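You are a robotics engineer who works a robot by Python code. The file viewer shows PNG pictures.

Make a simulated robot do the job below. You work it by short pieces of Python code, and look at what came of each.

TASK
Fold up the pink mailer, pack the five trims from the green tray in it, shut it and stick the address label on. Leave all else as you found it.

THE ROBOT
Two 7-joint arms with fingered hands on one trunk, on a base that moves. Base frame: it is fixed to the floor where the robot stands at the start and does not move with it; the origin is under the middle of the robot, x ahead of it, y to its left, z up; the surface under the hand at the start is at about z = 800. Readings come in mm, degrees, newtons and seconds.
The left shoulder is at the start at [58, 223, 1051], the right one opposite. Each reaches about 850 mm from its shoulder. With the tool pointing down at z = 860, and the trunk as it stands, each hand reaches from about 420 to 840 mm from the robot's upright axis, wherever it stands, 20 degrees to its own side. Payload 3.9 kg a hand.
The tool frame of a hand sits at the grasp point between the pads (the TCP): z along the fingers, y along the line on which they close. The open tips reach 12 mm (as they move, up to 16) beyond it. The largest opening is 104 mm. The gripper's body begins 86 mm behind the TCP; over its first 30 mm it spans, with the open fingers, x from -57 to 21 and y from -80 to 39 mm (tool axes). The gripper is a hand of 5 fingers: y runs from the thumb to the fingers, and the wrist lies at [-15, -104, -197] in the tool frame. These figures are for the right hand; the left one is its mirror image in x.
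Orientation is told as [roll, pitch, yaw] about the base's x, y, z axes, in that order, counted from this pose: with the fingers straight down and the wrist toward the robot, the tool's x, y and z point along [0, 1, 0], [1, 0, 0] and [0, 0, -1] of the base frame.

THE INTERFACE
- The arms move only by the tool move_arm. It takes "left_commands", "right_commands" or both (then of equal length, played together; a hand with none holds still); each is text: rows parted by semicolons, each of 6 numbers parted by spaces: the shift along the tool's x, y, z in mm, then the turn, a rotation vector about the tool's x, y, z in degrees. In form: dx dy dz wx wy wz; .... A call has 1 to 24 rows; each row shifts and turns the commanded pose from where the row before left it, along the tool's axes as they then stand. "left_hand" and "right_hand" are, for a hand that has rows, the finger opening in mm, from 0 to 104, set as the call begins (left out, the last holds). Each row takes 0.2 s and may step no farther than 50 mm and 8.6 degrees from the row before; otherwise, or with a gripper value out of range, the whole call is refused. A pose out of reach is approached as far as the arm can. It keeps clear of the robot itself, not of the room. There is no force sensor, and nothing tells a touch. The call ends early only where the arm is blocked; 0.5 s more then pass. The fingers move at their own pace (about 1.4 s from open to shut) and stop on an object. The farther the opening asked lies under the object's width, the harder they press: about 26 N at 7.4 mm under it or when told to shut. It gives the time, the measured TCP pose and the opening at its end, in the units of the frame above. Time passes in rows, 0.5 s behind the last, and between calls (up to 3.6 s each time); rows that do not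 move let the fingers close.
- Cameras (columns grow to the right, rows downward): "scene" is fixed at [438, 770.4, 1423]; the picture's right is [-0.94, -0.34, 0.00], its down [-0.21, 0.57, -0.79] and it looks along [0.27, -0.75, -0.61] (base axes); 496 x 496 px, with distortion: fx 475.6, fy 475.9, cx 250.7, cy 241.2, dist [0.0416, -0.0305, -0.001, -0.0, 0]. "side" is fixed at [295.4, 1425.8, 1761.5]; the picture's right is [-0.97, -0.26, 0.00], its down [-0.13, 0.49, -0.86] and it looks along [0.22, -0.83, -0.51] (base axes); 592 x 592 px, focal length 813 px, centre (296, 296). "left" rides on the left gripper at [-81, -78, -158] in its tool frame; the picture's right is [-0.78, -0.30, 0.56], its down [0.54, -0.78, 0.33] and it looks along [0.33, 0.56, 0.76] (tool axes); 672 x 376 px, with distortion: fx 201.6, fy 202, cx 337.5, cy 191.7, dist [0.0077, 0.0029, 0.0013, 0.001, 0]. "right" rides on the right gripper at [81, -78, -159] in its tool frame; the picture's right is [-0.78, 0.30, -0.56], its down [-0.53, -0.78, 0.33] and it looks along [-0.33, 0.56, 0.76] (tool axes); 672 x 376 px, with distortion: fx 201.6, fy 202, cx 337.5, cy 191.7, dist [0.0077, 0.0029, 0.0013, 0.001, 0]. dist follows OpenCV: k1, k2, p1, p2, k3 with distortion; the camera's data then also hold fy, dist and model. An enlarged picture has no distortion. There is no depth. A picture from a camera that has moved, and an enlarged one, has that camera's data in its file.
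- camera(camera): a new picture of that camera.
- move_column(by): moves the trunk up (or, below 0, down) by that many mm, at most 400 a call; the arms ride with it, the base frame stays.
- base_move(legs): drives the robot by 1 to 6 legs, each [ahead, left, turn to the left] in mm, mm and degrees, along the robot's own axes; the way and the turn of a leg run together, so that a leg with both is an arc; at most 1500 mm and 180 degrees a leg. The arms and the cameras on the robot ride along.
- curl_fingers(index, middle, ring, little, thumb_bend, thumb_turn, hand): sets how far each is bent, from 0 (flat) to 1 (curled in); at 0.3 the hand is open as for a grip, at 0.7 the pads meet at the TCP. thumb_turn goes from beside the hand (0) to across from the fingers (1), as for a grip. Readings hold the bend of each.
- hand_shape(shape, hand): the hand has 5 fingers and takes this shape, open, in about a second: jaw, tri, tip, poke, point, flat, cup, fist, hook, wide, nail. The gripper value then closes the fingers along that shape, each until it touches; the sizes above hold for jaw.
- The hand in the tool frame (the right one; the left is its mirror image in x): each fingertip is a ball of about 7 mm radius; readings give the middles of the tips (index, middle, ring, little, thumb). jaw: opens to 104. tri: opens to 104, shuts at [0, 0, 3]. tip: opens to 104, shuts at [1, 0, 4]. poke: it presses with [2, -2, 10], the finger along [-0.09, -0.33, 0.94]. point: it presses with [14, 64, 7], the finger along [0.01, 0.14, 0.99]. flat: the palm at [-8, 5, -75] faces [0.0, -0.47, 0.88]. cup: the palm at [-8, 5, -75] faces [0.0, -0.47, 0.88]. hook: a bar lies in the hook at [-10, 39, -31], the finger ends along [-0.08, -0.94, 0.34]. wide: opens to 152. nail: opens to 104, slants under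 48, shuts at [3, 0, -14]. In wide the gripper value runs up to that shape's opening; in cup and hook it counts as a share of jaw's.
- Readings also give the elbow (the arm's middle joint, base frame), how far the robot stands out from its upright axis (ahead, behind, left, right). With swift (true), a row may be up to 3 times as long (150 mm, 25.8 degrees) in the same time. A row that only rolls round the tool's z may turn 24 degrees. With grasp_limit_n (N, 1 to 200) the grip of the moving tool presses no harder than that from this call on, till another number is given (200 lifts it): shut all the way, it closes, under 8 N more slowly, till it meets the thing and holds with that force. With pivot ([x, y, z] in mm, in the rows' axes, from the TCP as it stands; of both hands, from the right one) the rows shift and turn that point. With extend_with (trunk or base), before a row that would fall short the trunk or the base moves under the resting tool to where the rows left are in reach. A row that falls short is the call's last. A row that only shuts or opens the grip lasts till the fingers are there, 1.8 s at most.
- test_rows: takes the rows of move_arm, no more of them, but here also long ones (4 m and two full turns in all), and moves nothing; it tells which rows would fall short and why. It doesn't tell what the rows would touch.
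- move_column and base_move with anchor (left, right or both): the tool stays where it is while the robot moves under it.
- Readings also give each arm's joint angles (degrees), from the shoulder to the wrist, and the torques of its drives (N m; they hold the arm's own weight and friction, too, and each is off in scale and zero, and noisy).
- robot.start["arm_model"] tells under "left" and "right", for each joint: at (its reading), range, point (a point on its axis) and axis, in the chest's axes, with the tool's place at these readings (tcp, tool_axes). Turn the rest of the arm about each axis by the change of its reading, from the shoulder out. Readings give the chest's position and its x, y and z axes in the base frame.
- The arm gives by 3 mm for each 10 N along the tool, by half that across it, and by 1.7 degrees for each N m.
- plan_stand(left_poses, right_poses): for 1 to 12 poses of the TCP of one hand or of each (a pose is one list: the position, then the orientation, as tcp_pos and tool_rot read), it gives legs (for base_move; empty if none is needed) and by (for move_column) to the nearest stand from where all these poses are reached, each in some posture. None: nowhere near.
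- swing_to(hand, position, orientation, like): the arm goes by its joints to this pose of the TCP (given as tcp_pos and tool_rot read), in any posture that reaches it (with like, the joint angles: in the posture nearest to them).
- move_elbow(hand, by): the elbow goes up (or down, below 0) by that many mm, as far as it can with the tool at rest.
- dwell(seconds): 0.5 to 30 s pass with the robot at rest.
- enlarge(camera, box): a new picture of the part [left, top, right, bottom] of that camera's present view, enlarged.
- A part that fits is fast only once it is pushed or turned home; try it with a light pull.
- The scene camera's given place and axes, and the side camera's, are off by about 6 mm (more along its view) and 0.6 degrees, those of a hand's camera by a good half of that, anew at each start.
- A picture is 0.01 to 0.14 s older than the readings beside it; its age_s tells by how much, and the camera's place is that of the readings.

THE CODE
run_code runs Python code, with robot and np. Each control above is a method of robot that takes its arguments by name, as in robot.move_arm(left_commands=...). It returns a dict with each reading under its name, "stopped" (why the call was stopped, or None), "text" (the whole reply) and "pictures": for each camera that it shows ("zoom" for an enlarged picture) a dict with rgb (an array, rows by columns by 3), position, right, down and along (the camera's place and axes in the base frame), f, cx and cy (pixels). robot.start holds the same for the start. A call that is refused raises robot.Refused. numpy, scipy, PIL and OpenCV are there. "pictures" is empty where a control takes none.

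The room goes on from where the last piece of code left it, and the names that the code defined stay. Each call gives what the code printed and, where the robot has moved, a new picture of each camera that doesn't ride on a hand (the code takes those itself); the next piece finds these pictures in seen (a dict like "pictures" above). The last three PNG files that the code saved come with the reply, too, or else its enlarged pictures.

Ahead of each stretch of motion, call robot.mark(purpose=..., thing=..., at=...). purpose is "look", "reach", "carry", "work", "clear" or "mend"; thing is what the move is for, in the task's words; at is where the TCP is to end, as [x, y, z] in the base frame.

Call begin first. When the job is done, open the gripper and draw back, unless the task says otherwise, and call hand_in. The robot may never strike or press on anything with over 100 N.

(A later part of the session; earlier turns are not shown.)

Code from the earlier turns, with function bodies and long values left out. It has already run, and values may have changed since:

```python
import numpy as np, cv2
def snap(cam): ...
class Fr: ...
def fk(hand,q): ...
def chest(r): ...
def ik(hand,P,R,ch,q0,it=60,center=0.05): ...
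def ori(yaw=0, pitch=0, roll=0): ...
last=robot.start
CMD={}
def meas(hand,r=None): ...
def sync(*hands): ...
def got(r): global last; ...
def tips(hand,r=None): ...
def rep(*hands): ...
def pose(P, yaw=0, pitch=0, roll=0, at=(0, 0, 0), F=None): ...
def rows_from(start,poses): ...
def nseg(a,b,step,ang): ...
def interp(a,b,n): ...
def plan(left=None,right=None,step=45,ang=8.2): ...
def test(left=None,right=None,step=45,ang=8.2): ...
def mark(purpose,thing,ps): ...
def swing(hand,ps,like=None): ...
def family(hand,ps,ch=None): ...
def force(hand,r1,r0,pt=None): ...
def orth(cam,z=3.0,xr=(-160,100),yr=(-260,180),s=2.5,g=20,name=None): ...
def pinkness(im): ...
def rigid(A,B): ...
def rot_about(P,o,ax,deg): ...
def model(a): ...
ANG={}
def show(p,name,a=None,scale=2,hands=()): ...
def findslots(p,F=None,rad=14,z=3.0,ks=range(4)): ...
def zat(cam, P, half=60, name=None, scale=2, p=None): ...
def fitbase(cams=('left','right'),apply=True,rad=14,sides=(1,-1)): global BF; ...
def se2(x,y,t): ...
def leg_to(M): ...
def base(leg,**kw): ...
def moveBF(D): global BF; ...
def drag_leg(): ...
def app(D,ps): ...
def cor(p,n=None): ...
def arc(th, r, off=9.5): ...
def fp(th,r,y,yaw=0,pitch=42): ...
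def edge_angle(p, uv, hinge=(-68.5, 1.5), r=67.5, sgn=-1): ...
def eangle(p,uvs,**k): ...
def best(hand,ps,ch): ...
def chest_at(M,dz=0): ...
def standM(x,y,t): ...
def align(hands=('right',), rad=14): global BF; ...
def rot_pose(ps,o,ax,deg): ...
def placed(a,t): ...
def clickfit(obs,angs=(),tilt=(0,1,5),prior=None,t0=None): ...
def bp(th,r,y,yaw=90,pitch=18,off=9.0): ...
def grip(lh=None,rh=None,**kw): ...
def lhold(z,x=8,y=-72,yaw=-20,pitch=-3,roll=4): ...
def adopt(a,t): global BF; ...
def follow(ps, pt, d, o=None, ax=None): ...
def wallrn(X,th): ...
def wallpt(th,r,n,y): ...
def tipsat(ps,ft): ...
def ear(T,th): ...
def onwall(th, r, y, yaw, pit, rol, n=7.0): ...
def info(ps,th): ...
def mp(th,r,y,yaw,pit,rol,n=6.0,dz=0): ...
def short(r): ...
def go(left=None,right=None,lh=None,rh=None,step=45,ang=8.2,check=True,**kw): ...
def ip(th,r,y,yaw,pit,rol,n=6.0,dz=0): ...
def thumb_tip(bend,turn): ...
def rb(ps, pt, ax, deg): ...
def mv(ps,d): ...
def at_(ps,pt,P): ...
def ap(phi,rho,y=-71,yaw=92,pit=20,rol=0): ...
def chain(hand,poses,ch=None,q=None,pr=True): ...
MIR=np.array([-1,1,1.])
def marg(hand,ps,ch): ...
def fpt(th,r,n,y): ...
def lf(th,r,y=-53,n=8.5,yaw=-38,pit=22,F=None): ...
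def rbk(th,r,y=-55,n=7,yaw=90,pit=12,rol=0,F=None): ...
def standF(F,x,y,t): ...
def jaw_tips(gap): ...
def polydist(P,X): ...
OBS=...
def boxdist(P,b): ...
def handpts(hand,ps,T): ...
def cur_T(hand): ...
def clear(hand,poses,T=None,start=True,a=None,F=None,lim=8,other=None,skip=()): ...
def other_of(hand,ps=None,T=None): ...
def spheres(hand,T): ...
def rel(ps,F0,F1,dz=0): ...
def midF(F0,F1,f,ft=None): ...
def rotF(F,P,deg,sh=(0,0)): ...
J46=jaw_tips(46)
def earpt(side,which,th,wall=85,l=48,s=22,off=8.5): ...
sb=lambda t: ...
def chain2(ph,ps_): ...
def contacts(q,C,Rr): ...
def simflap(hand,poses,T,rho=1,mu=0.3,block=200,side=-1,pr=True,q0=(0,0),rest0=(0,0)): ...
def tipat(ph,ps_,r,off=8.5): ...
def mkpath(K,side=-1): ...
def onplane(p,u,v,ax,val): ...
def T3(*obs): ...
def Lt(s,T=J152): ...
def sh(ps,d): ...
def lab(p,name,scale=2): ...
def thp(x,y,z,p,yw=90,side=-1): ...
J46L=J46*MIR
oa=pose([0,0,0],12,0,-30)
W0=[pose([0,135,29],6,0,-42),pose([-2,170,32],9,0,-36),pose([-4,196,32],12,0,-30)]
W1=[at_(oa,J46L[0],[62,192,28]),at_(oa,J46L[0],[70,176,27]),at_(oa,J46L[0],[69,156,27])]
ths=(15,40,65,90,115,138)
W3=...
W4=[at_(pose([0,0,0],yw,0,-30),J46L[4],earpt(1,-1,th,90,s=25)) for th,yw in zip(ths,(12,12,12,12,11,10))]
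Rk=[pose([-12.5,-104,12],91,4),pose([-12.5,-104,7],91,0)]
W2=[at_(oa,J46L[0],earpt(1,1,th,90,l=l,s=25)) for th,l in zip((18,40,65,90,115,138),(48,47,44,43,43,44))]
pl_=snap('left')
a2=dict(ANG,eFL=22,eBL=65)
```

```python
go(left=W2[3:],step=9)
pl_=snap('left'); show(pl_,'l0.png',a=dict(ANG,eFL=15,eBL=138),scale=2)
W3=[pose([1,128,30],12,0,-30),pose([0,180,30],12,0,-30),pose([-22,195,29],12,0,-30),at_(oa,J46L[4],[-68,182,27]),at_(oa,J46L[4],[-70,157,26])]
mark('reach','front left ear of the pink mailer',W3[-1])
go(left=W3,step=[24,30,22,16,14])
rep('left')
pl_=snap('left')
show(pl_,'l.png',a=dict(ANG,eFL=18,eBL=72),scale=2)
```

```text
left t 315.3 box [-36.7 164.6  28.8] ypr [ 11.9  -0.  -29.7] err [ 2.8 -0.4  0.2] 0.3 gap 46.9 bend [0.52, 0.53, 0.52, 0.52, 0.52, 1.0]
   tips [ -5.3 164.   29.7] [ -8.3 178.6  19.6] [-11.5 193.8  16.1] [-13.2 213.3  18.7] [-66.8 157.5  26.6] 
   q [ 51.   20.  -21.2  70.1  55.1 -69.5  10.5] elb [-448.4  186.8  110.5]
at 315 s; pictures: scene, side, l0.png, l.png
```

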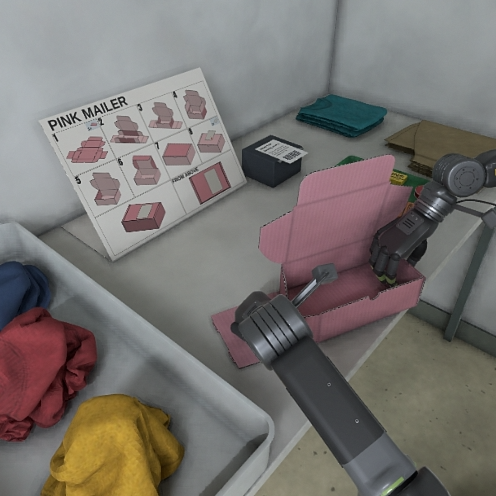

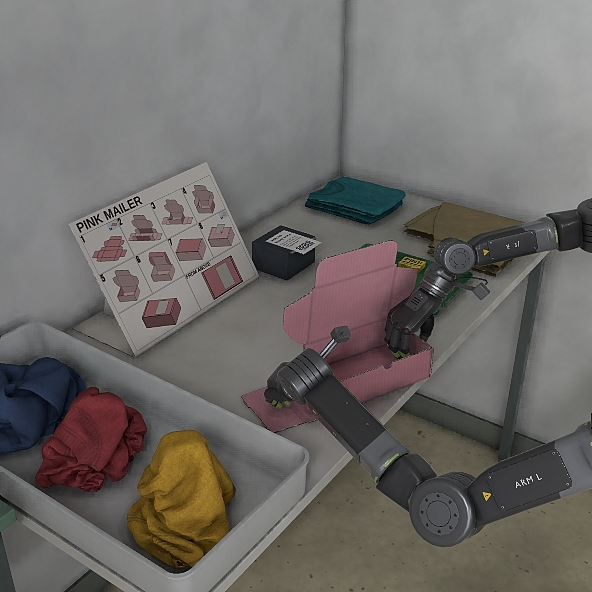

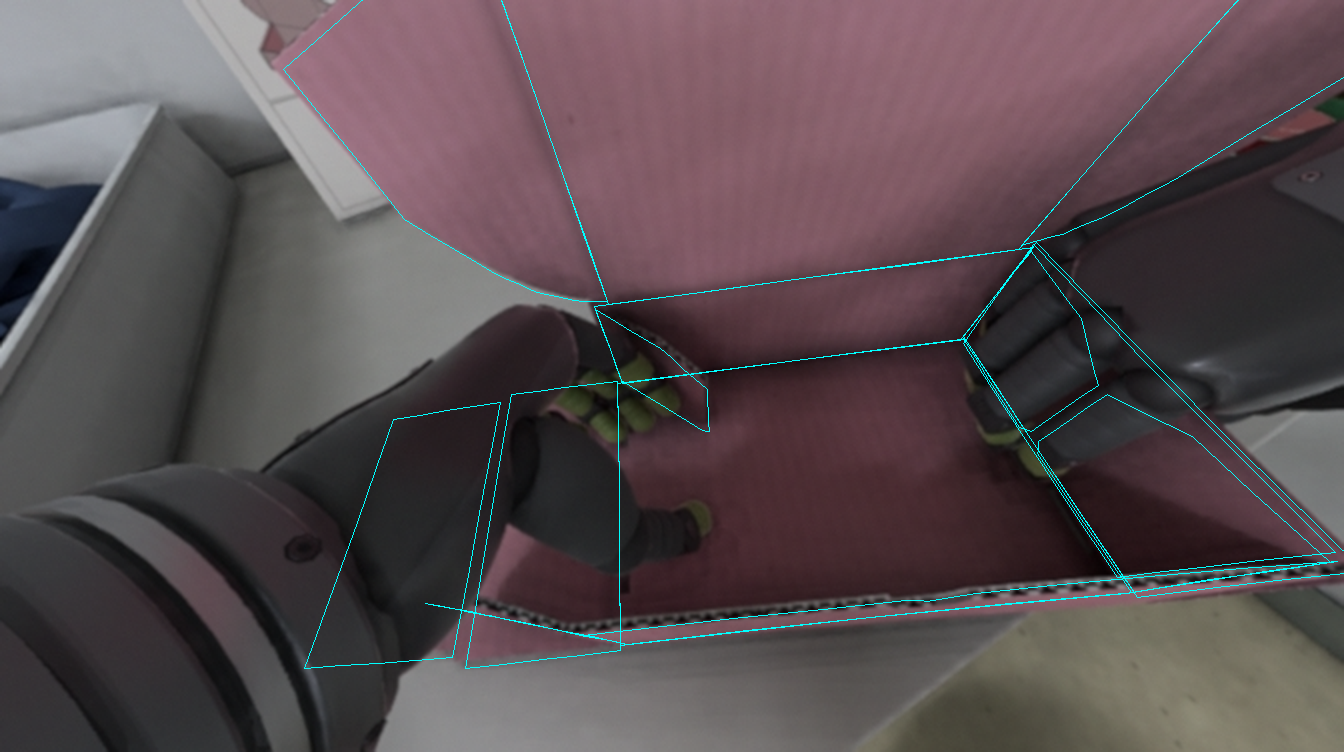

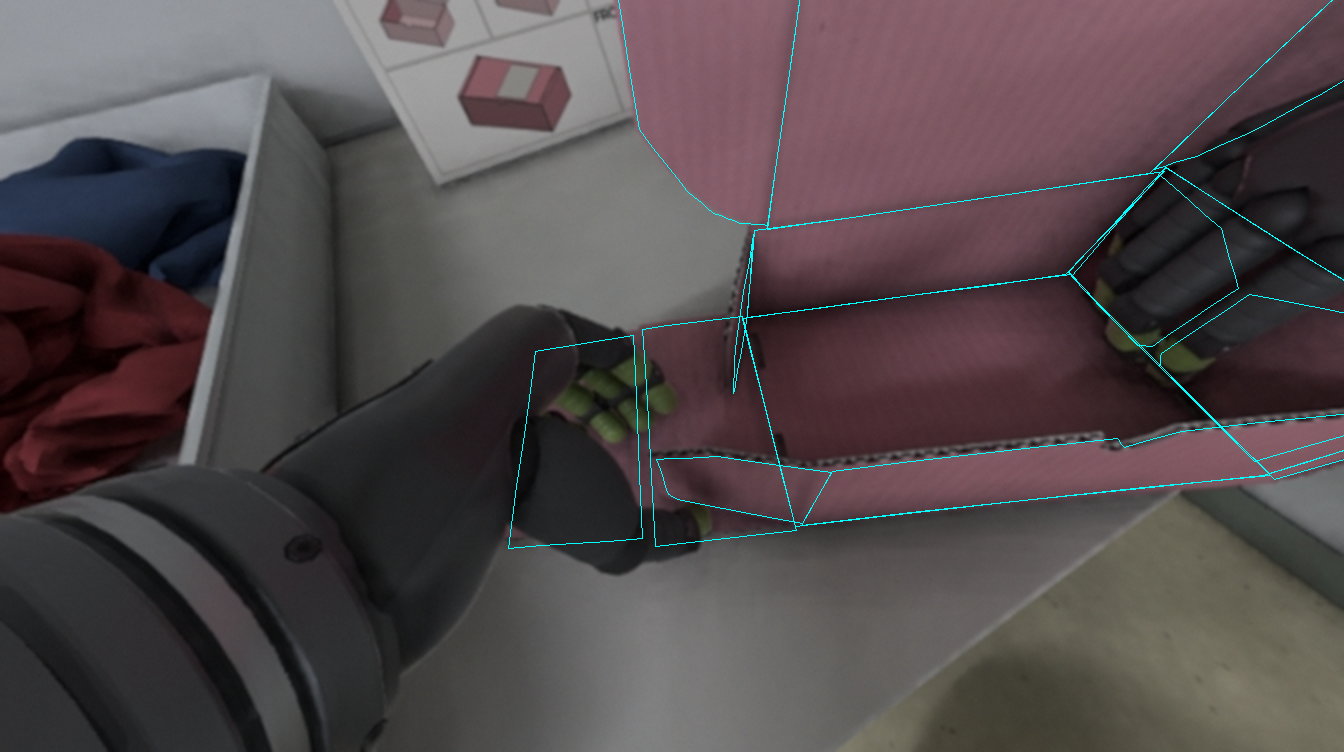

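```python
W4=[at_(pose([0,0,0],yw,0,-30),J46L[4],earpt(1,-1,th,90,l=l,s=25)) for th,yw,l in zip((18,40,65,90,115,141),(12,12,12,12,11,10),(48,47,45,43,43,46))]
print(tipsat(W4[-1],J46L).round())
mark('work','front left ear of the pink mailer',W4[-1])
go(left=W4,step=[6,7,8,9,9,8])
rep()
pl_=snap('left')
show(pl_,'l.png',a=dict(ANG,eFL=141,eBL=138),scale=2)
z5=zat('left',[-30,-100,5],half=16,name='z5.png')
```

```text
[[ 30.  78.  28.]
 [ 27.  93.  20.]
 [ 25. 109.  16.]
 [ 21. 130.  20.]
 [-33.  74.  26.]]
left t 319.2 box [-0.4 79.  29.3] ypr [ 10.4  -0.  -29.6] err [ 1.8 -1.5  0.2] 0.5 gap 45.7 bend [0.53, 0.53, 0.52, 0.52, 0.53, 1.0]
   tips [30.3 78.1 29.6] [28.4 92.2 20.2] [ 25.6 107.6  16.6] [ 24.3 127.1  19.3] [-30.3  71.4  27. ] 
   q [ 53.1  11.4 -26.3  68.9  48.1 -67.4  16.9] elb [-413.7  146.8  111.7]
right t 319.2 box [ -12.8 -101.9   14.7] ypr [91.2  0.6 -0.3] err [-0.3  2.1  7.7] 0.7 gap 8.9 bend [0.7, 0.7, 0.7, 0.71, 0.66, 1.0]
   tips [-18.7 -93.1  11.5] [ -3.1 -92.7  11.3] [ 14.4 -93.1  15.7] [ 28.5 -93.3  28. ] [ -14.6 -110.9   14. ] 
   q [ 85.2  37.4 -92.8  81.4 -77.6  46.2 147.8] elb [-122.1 -475.1  266. ]
at 319 s; pictures: scene, side, l.png, z5.png
```

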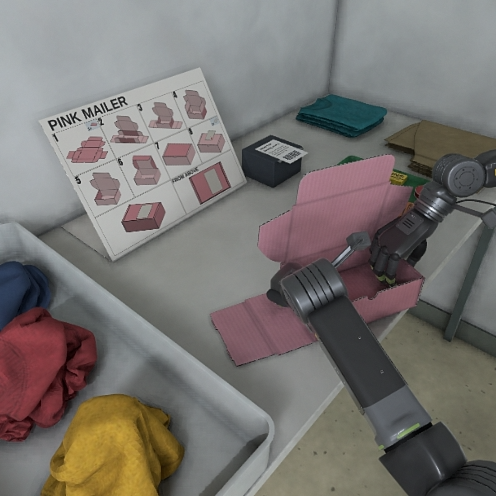

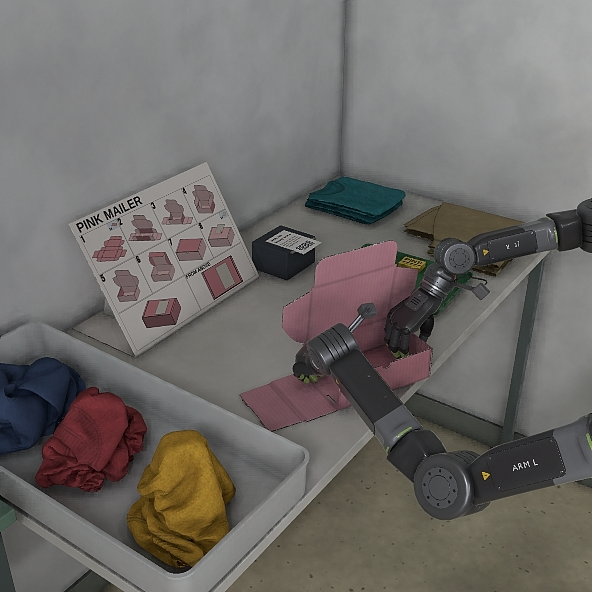

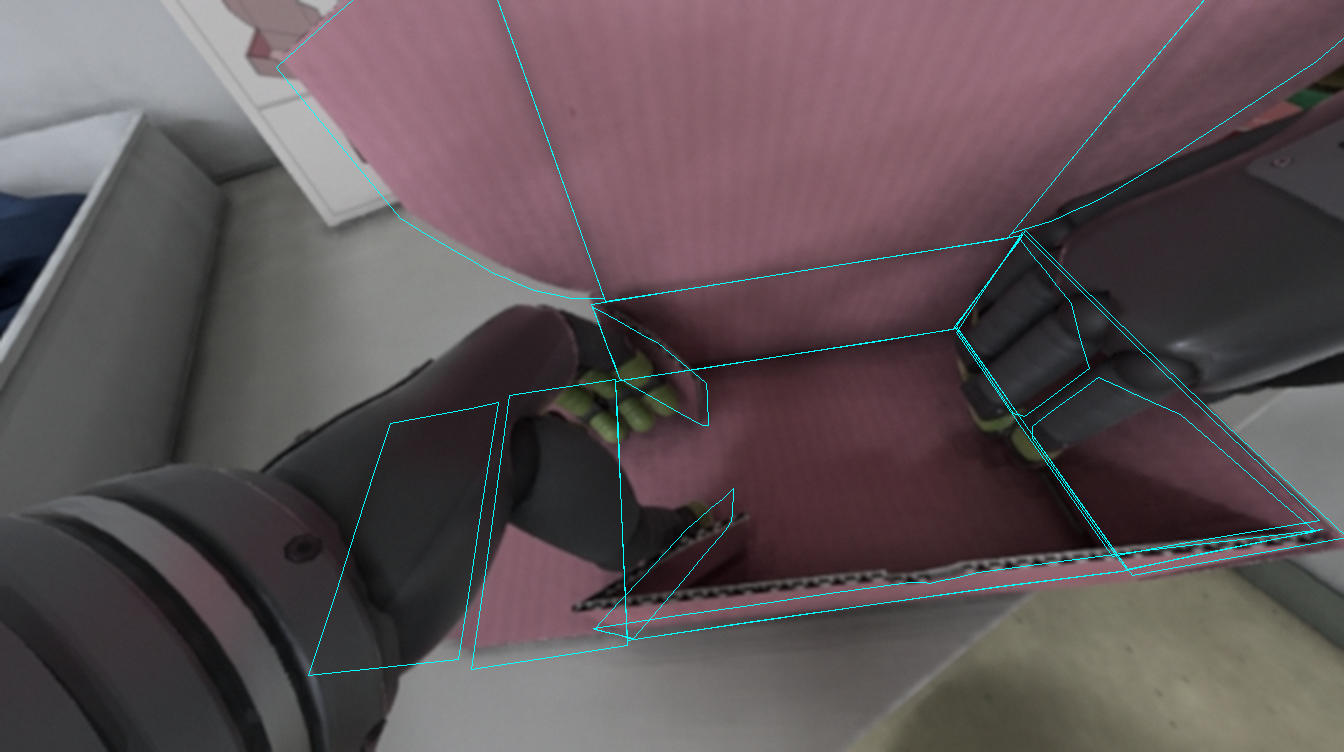

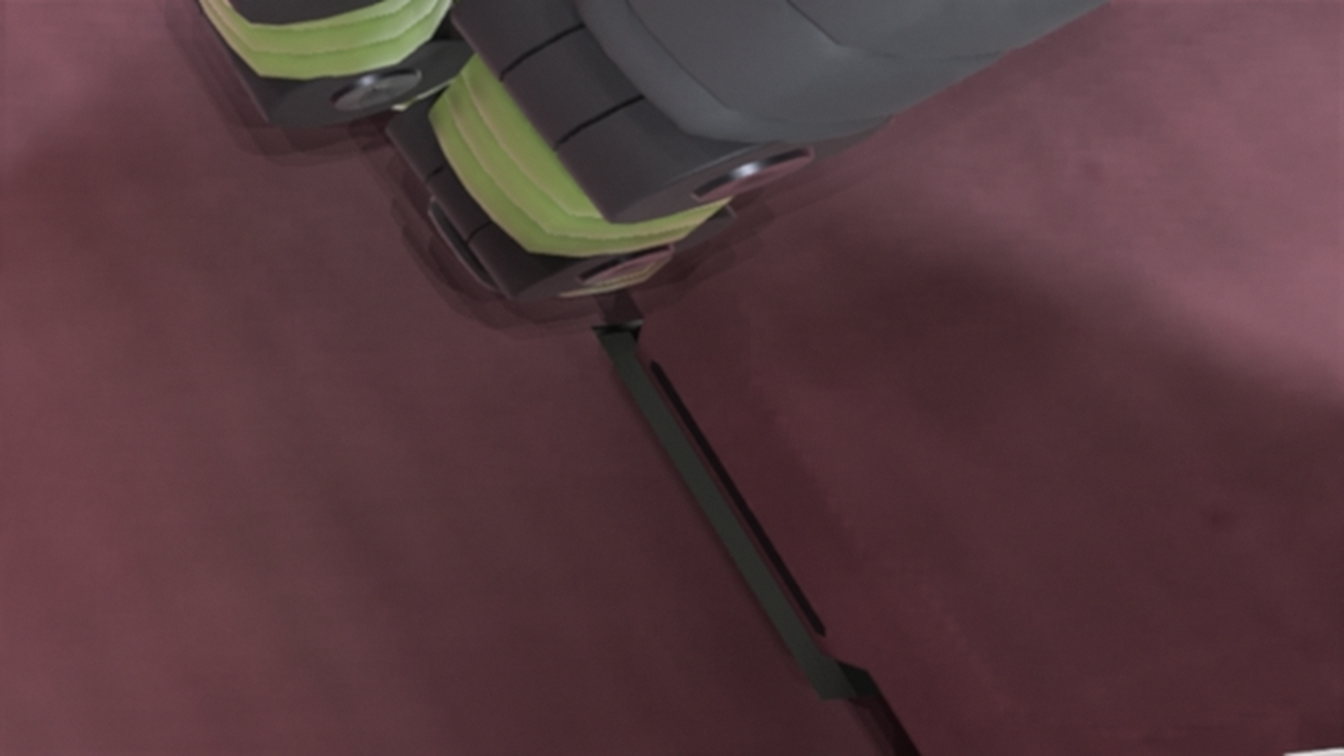

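```python
pl_=snap('left'); pr_=snap('right'); zr=zat('right',[-60,-104,50],half=40); zs=zat('side',[0,0,40],half=170)
show(zr,'z1.png'); show(zs,'z2.png',a=dict(ANG,eFL=145,eBL=138))
PKc=np.array([-2.6,0.3,3.4])
TP=[pose([-3,105,42],10,0,-30),pose([-12,122,85],8,3,-26),pose([-45,50,128],3,18,-12),pose([-62,-70,120],0,32,0,at=PKc),pose([-56,-102,95],0,32,0,at=PKc)]
chain('left',TP,q=last['left_joint angles'])
clear('left',TP,T=[46,46,20,0,0],a=dict(ANG,eFL=80,eBL=80),lim=20,other=other_of('right'))
```

```text
l tcp [ -3. 105.  42.] wrist [-125.  197.  205.] elb [-419.  175.  133.] [ 57.  17. -32.  67.  56. -65.  17.] e 0.0 mg 40
l tcp [-12. 122.  85.] wrist [-138.  205.  250.] elb [-427.  205.  158.] [ 61.  23. -37.  72.  60. -66.  18.] e 0.0 mg 46
l tcp [-45.  50. 128.] wrist [-205.   97.  276.] elb [-452.  222.  152.] [ 59.  28. -47. 101.  40. -63.  36.] e 0.0 mg 43
l tcp [-64. -67. 123.] wrist [-257.  -52.  235.] elb [-430.  163.  110.] [ 53.  17. -60. 114.   2. -71.  51.] e 0.0 mg 30
l tcp [-58. -99.  98.] wrist [-251.  -84.  210.] elb [-423.  139.   99.] [ 52.  12. -64. 110.  -3. -70.  53.] e 0.0 mg 34
  l 0 [ -3. 105.  42.] {'base': (11, 'ring'), 'F': (14, 'thumb'), 'B': (14, 'index'), 'lid': (16, 'index'), 'eFL': (-11, 'thumb'), 'eBL': (-10, 'index'), 'dL': (13, 'index'), 'oL': (9, 'ring'), 'table': (12, 'ring')}
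  l 1 [-12. 122.  85.] {'F': (16, 'thumb'), 'eFL': (-9, 'thumb'), 'eBL': (-8, 'index'), 'dL': (12, 'middle')}
  l 2 [-45.  50. 128.] {'eFL': (11, 'thumb'), 'dL': (19, 'middle')}
  l 3 [-64. -67. 123.] {}
  l 4 [-58. -99.  98.] {'other': (3, 'index'), 'F': (13, 'thumb'), 'oR': (14, 'thumb'), 'iR': (10, 'thumb'), 'eFR': (15, 'thumb')}
at 319 s; pictures: z1.png, z2.png
```

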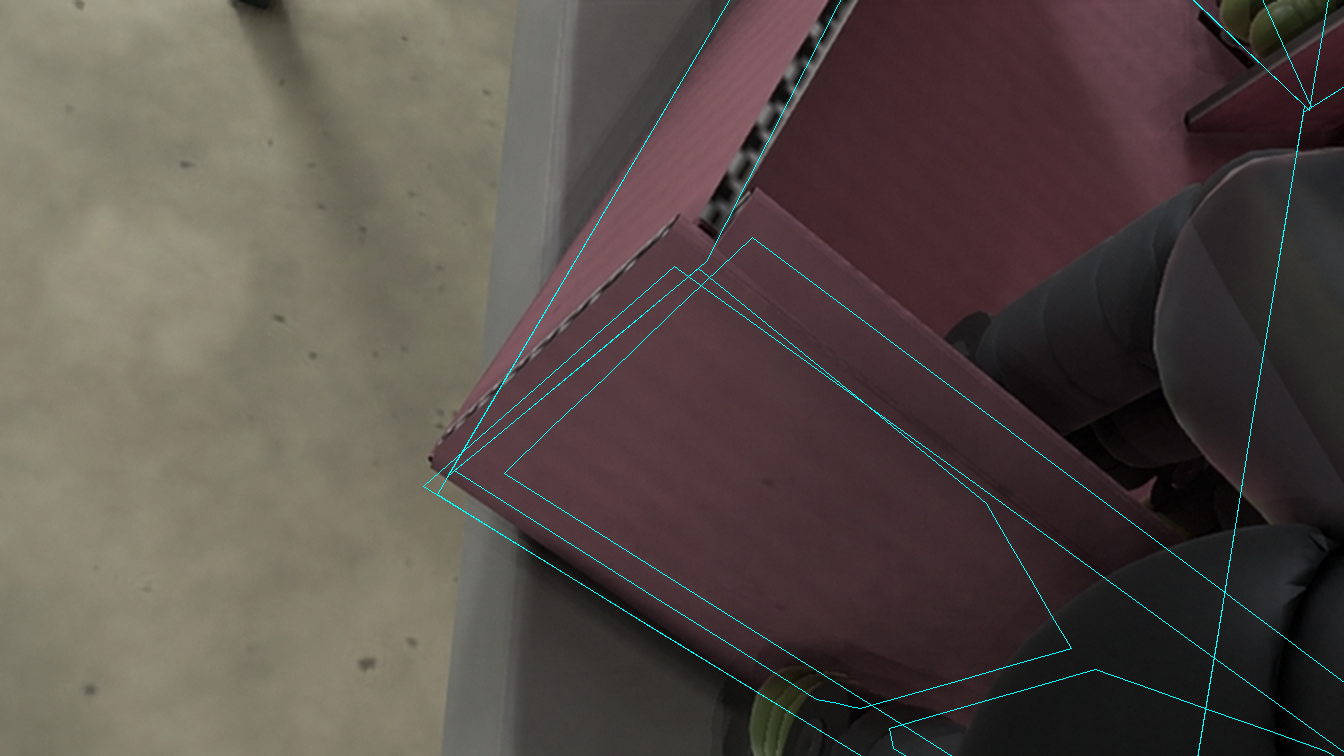

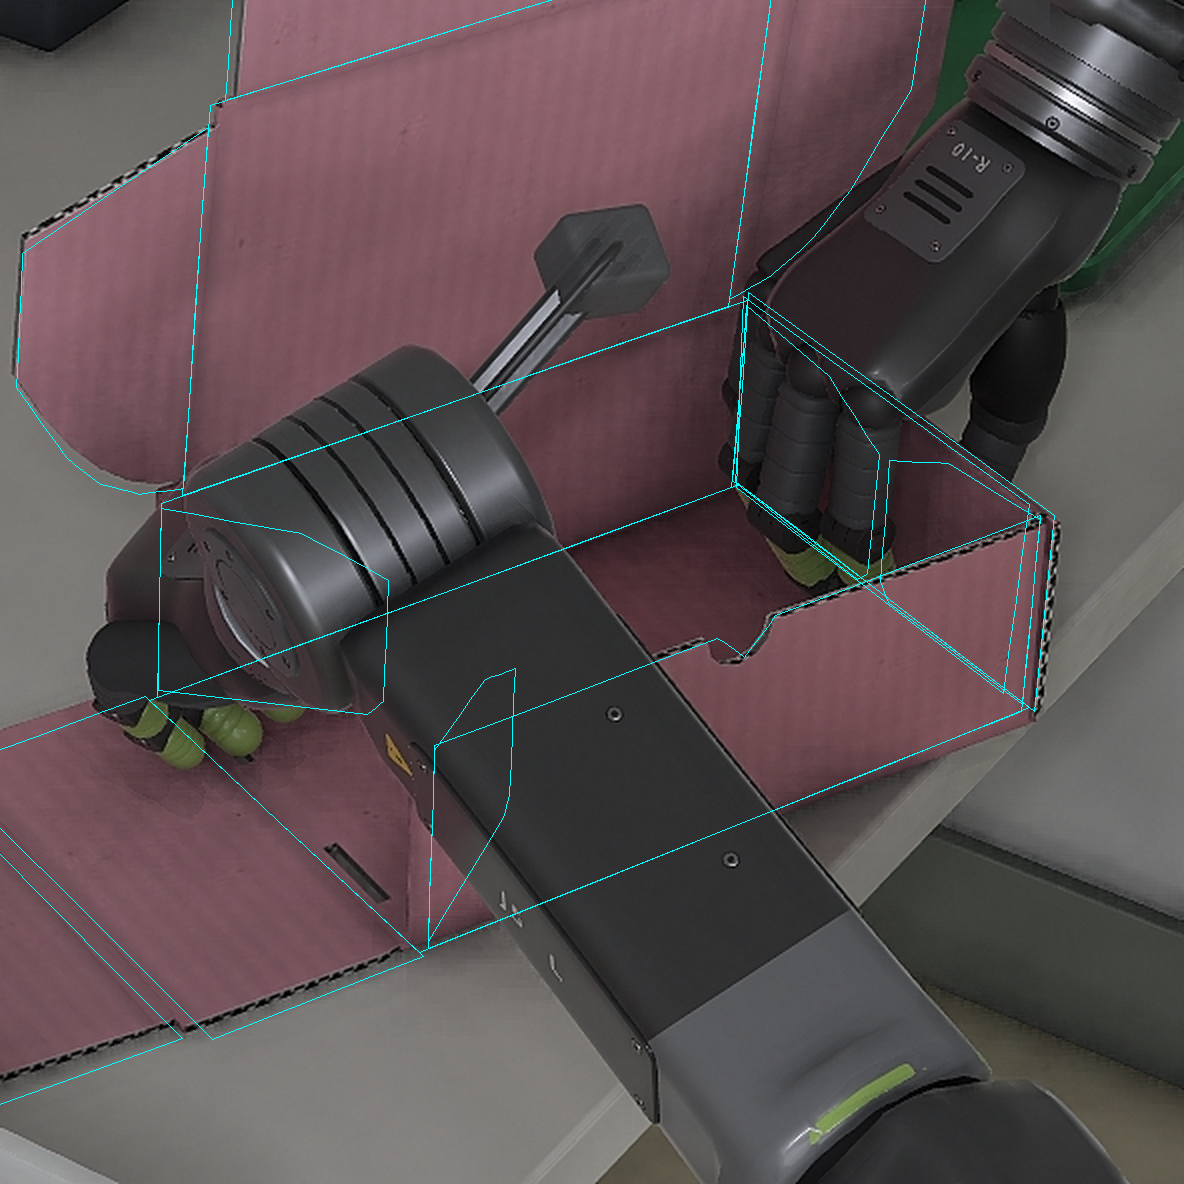

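```python
mark('reach','top of the right side wall of the pink mailer',TP[-1])
go(left=TP[:4],step=[14,25,40,40])
r=got(robot.hand_shape(shape='poke',hand='left'))
rep('left'); print(last['left_fingertips'])
pl_=snap('left'); pr_=snap('right')
ANG.update(eFL=80,eBL=76)
show(pl_,'l.png',hands=('left',)); show(pr_,'r.png',hands=('left',))
zs=zat('side',[-40,-80,80],half=100); show(zs,'z2.png',hands=('left',))
```

```text
left t 323.8 box [-64.5 -68.8 123.2] ypr [-0.1 31.9 -0. ] err [-0.4 -1.4  0.5] 0.2 gap 0.1 bend [0.7, 0.9, 0.91, 0.92, 1.0, 0.94]
   tips [-59.8 -70.5 121.7] [-89.9 -59.9 156.9] [-96.4 -43.7 161.7] [-100.8  -31.5  166.7] [-83.3 -79.6 155.6] 
   q [ 44.   10.4 -49.9 114.4  -0.4 -71.6  37.9] elb [-442.2  119.2   70.1]
[[-1.7, 3.2, 3.8], [8.8, -3.8, -42.1], [25.0, -6.8, -49.6], [37.2, -7.9, -56.1], [-10.9, 1.2, -37.4]]
at 324 s; pictures: scene, side, l.png, r.png, z2.png
```

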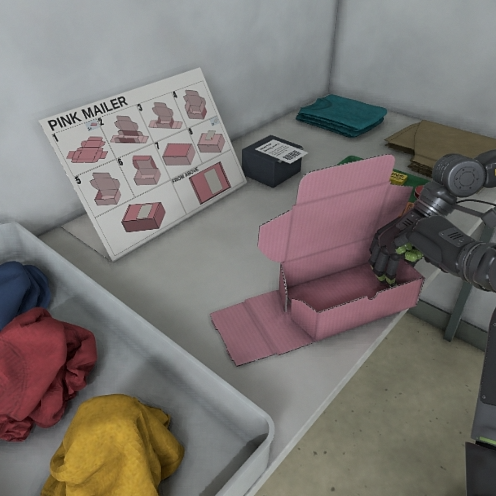

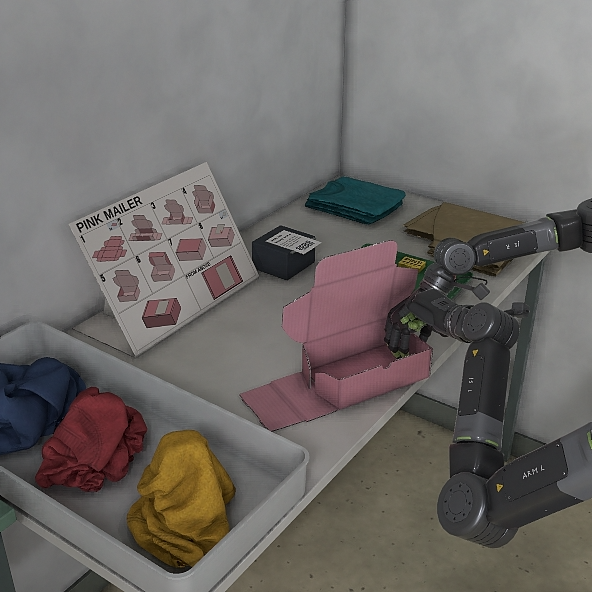

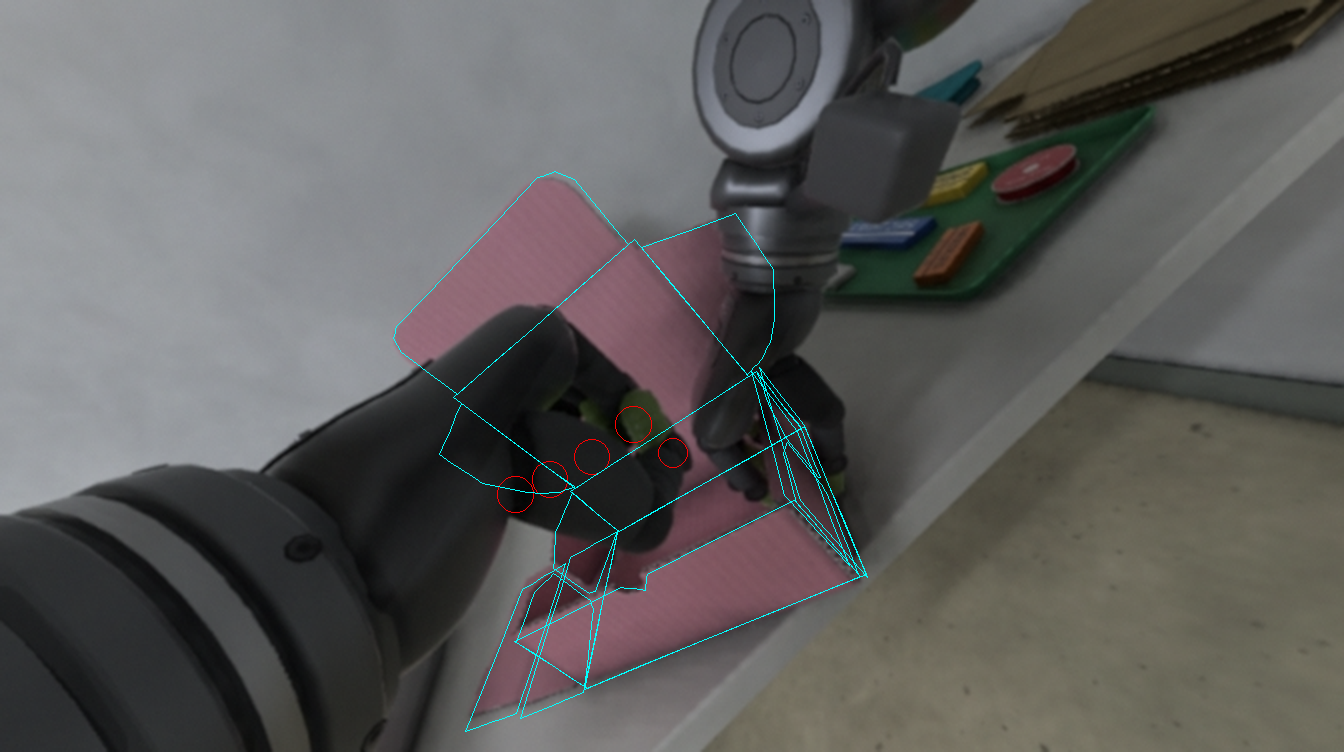

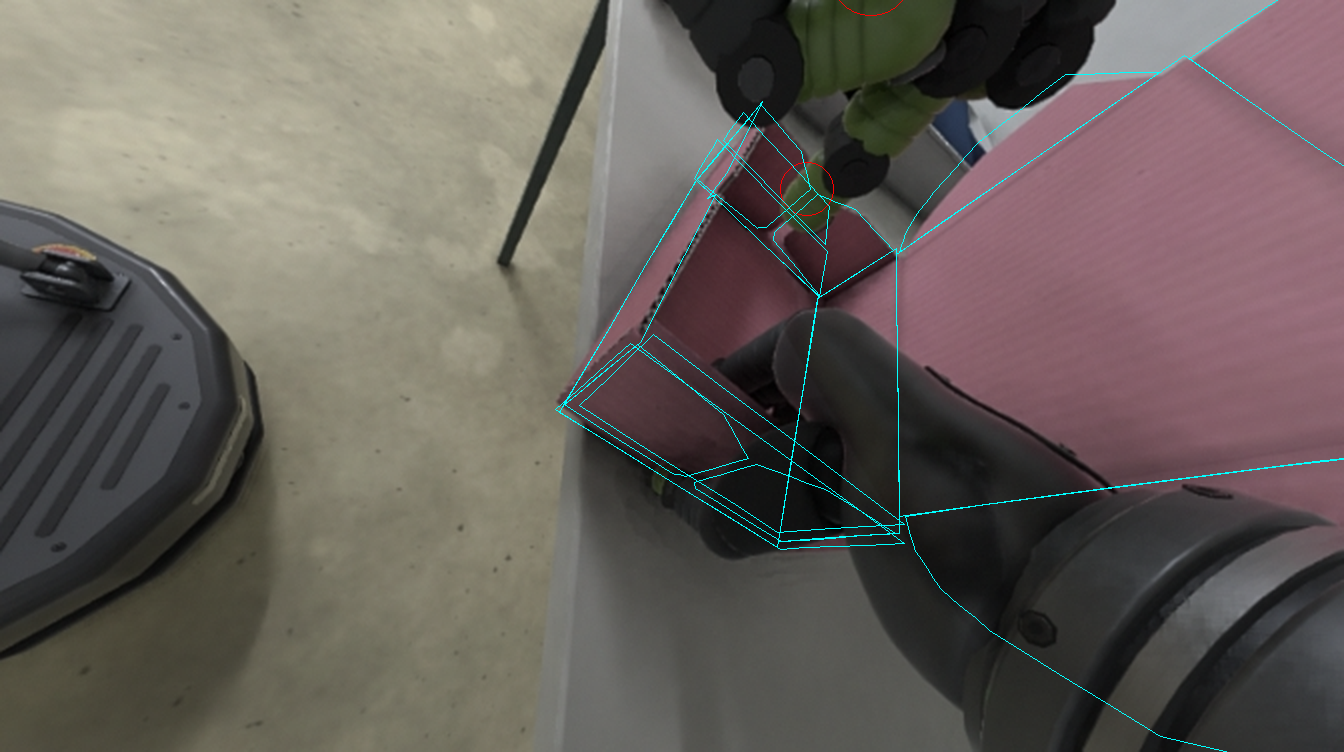

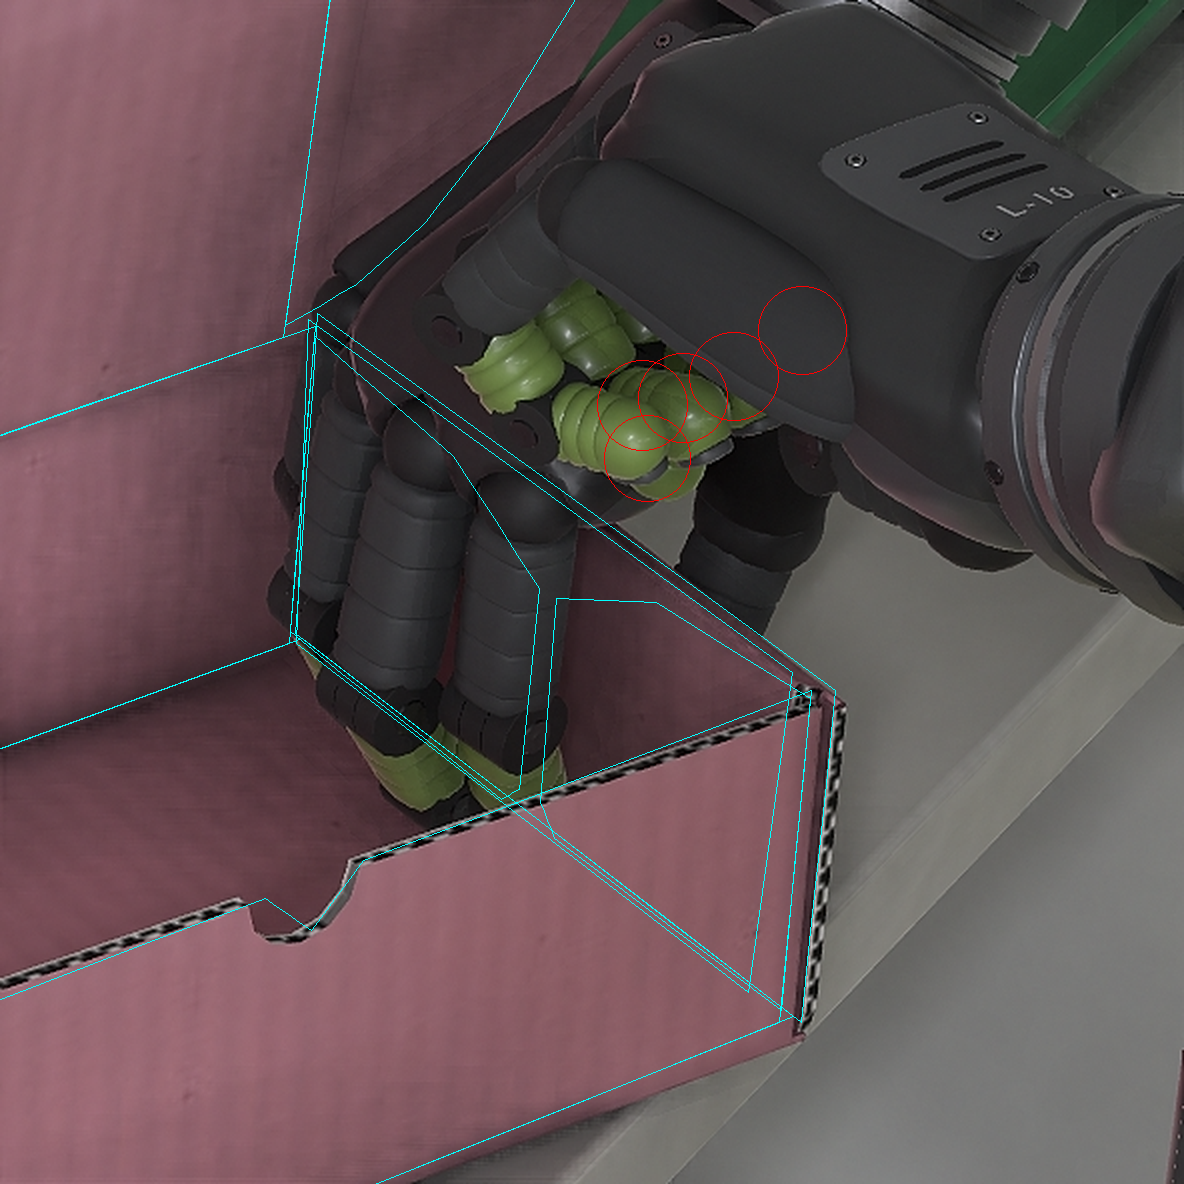

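```python
import time, inspect
rep()
print(ANG)
print(OBS)
```

```text
left t 323.8 box [-64.5 -68.8 123.2] ypr [-0.1 31.9 -0. ] err [-0.4 -1.4  0.5] 0.2 gap 0.1 bend [0.7, 0.9, 0.91, 0.92, 1.0, 0.94]
   tips [-59.8 -70.5 121.7] [-89.9 -59.9 156.9] [-96.4 -43.7 161.7] [-100.8  -31.5  166.7] [-83.3 -79.6 155.6] 
   q [ 44.   10.4 -49.9 114.4  -0.4 -71.6  37.9] elb [-442.2  119.2   70.1]
right t 323.8 box [ -12.9 -102.    14.8] ypr [91.2  0.7 -0.3] err [-0.4  2.   7.8] 0.8 gap 8.8 bend [0.7, 0.7, 0.7, 0.71, 0.66, 1.0]
   tips [-18.7 -93.1  11.6] [ -3.1 -92.7  11.5] [ 14.4 -93.1  15.8] [ 28.4 -93.4  28.1] [ -14.7 -111.    14.1] 
   q [ 85.2  37.3 -92.8  81.3 -77.6  46.2 147.7] elb [-124.4 -475.   266.8]
{'F': 90.5, 'B': 91, 'eBR': 90, 'lid': 4, 'dR': 0.9947703325046041, 'T': -0.17483043716424276, 'dL': 1.9392933864999495, 'eFL': 80, 'eFR': 90, 'eBL': 76, 'oR': 90, 'iR': 180, 'sR': 63, 'oL': 0.2526252638488959}
{'table': ((324, -900, -40), (1100, 1100, 0)), 'bin': ((335, 592, 0), (900, 950, 85)), 'tray': ((403, -230, 0), (712, -3, 20)), 'disp': ((765, -80, 0), (900, 45, 78)), 'card': ((840, 70, 0), (950, 490, 265))}
at 324 s; pictures: none, as the robot has not moved
```

```python
S=snap('scene'); Sd=snap('side'); L=snap('left'); R=snap('right')
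lab(S,'s.png'); lab(L,'l.png'); lab(R,'r.png')
print(inspect.getdoc(clear))
```

```text
None
at 324 s; pictures: s.png, l.png, r.png
```

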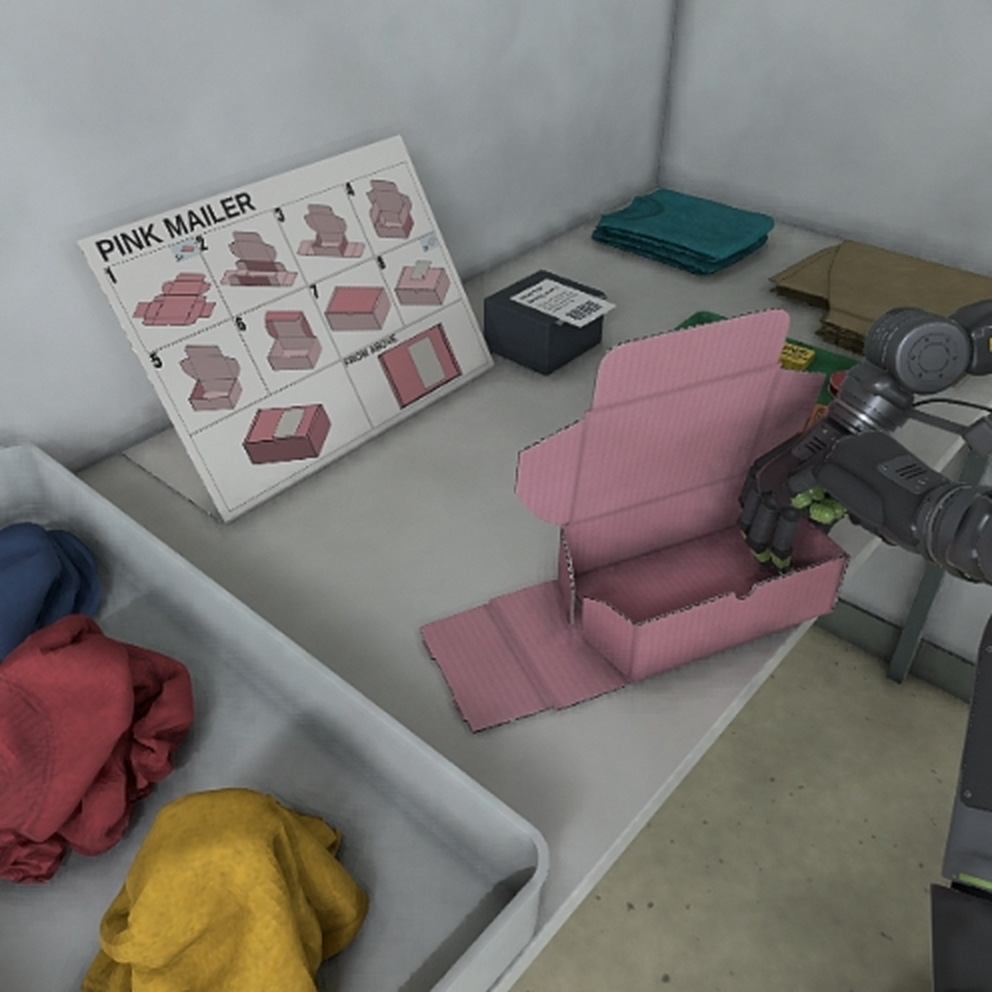

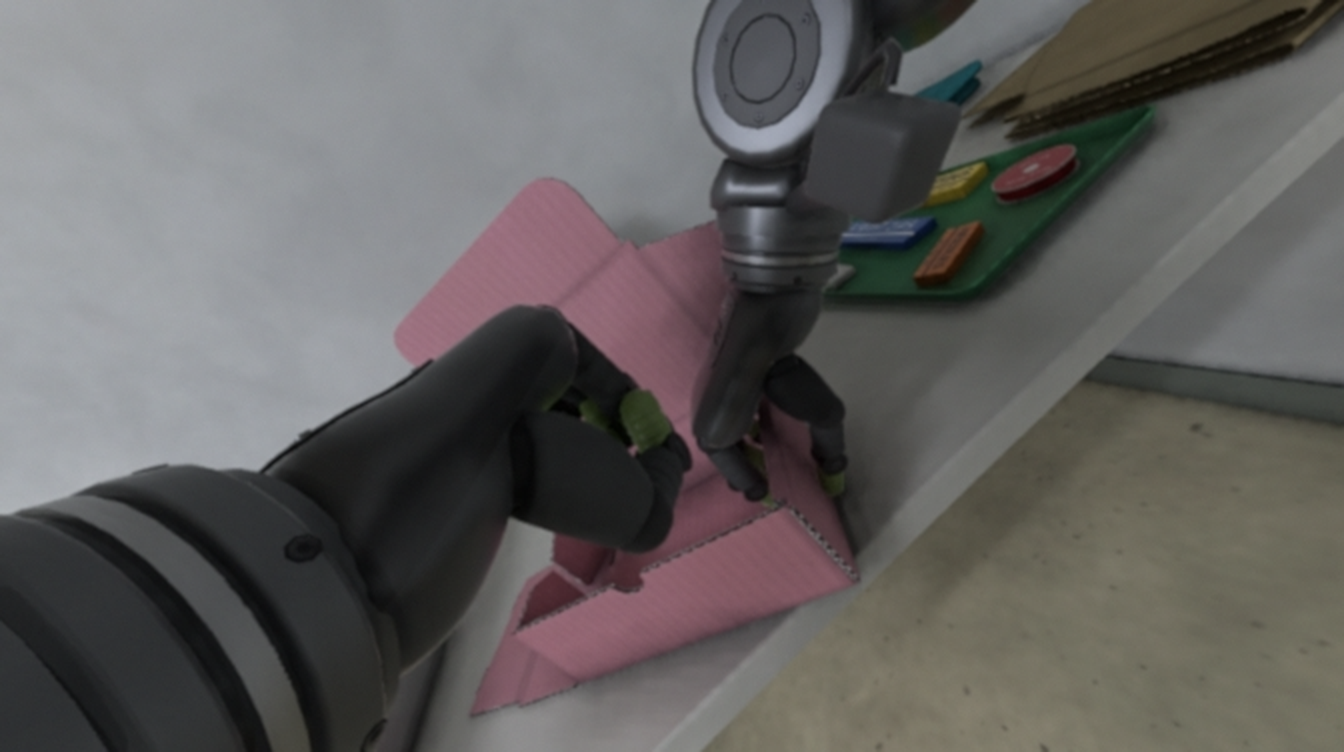

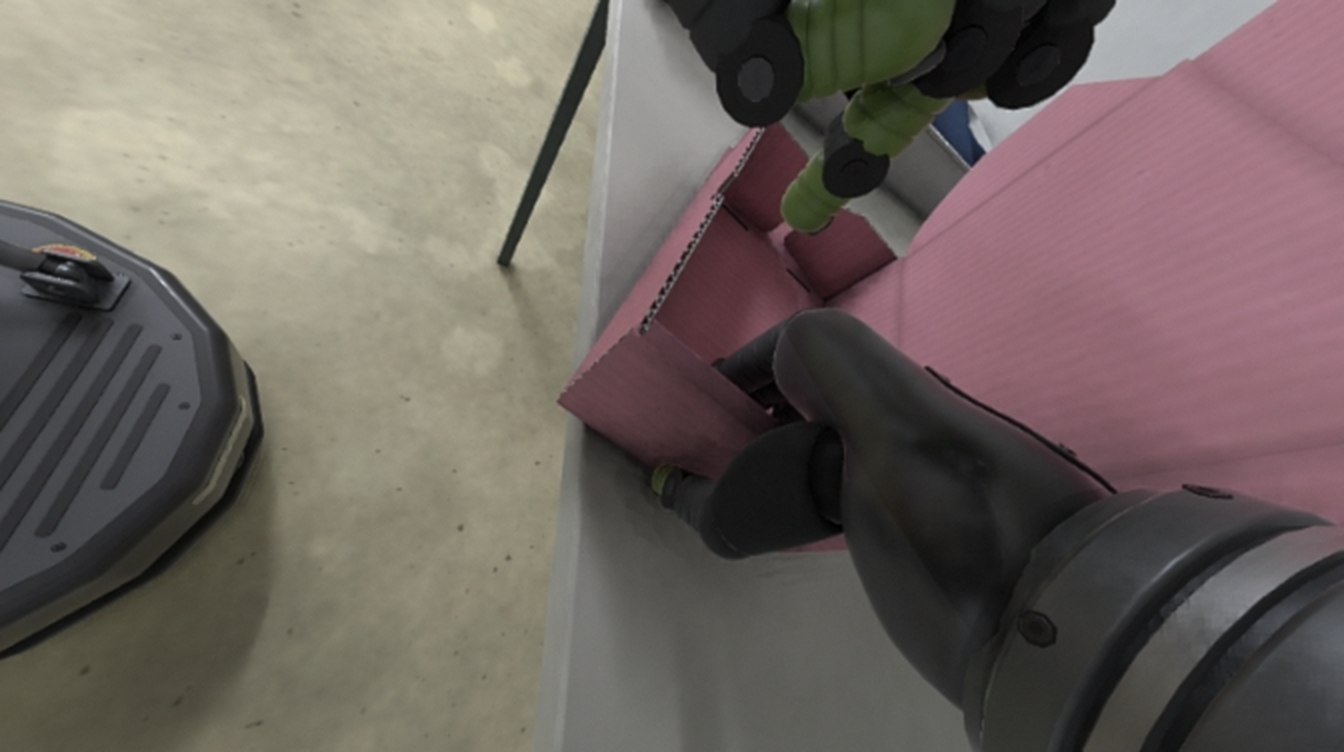

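```python
PKt=np.array(last['left_fingertips'][0]); print(PKt)
pA=pose([-56,-100.5,95],0,32,0,at=PKt)
clear('left',[pA,sh(pA,[0,0,-14]),sh(pA,[0,0,-20])],other=other_of('right'),lim=12)
chain('left',[pA,sh(pA,[0,0,-20])])
zat('right',[-58,-104,72],half=30,name='z.png')
```

```text
[-1.7  3.2  3.8]
  l 0 [-61. -99.  97.] {'other': (8, 'index')}
  l 1 [-61. -99.  83.] {'oR': (5, 'index'), 'iR': (0, 'index'), 'other': (2, 'index'), 'F': (8, 'index'), 'eFR': (6, 'index')}
  l 2 [-61. -99.  77.] {'F': (5, 'index'), 'eFR': (1, 'index'), 'oR': (0, 'index'), 'iR': (-6, 'index'), 'other': (0, 'index')}
l tcp [-61. -99.  97.] wrist [-253.  -84.  208.] elb [-440.  112.   71.] [ 45.   9. -57. 110.  -6. -70.  45.] e 0.0 mg 32
l tcp [-61. -99.  77.] wrist [-253.  -84.  188.] elb [-445.  119.   71.] [ 44.  11. -60. 109.  -7. -67.  48.] e 0.0 mg 34
at 324 s; pictures: z.png
```

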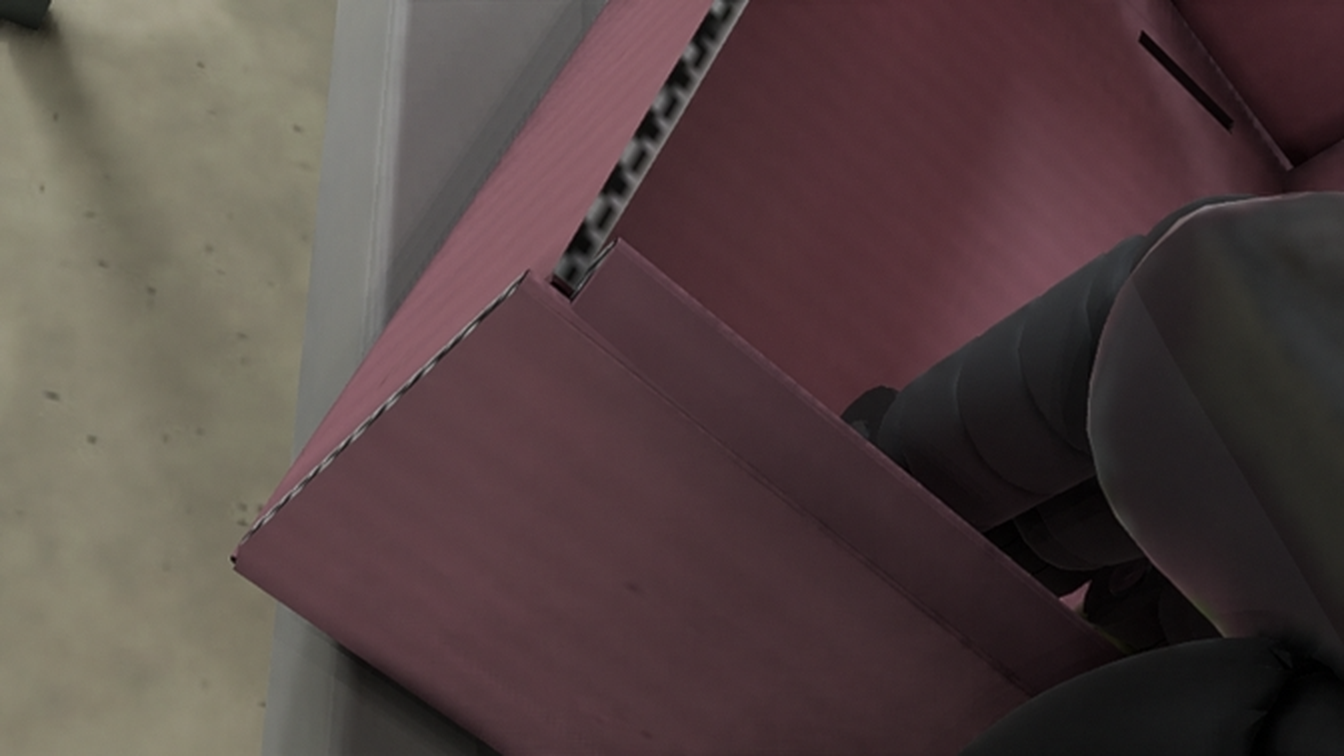

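```python
pA=pose([-57,-101,88],0,32,0,at=PKt)
mark('reach','pink mailer: top of the right wall',pA)
go(left=[pose([-58,-95,102],0,32,0,at=PKt),pA],step=18)
rep()
zR=zat('right',[-58,-102,76],half=30,name='z.png')
zL=zat('left',[-58,-102,76],half=30,name='z2.png')
zS=zat('scene',[-58,-102,76],half=40,name='z3.png')
```

```text
left t 325.0 box [ -61.1 -100.6   90.1] ypr [-0.1 31.9 -0. ] err [ 0.6 -1.3  0.6] 0.2 gap 0.1 bend [0.71, 0.93, 0.95, 0.96, 1.0, 1.0]
   tips [ -59.1 -102.5   87.5] [-88.8 -91.1 127.9] [-96.4 -75.9 133.2] [-101.3  -62.6  137.3] [ -85.5 -106.7  123.6] 
   q [ 40.5   7.1 -53.6 110.7  -7.3 -68.5  40.3] elb [-449.8   97.1   54.1]
right t 325.0 box [ -12.9 -102.    14.8] ypr [91.2  0.7 -0.3] err [-0.4  2.   7.8] 0.8 gap 8.8 bend [0.7, 0.7, 0.7, 0.71, 0.66, 1.0]
   tips [-18.7 -93.1  11.6] [ -3.1 -92.7  11.5] [ 14.4 -93.1  15.8] [ 28.4 -93.4  28.1] [ -14.7 -111.    14.1] 
   q [ 85.2  37.3 -92.8  81.3 -77.6  46.2 147.7] elb [-124.4 -475.   266.8]
at 325 s; pictures: scene, side, z.png, z2.png, z3.png
```

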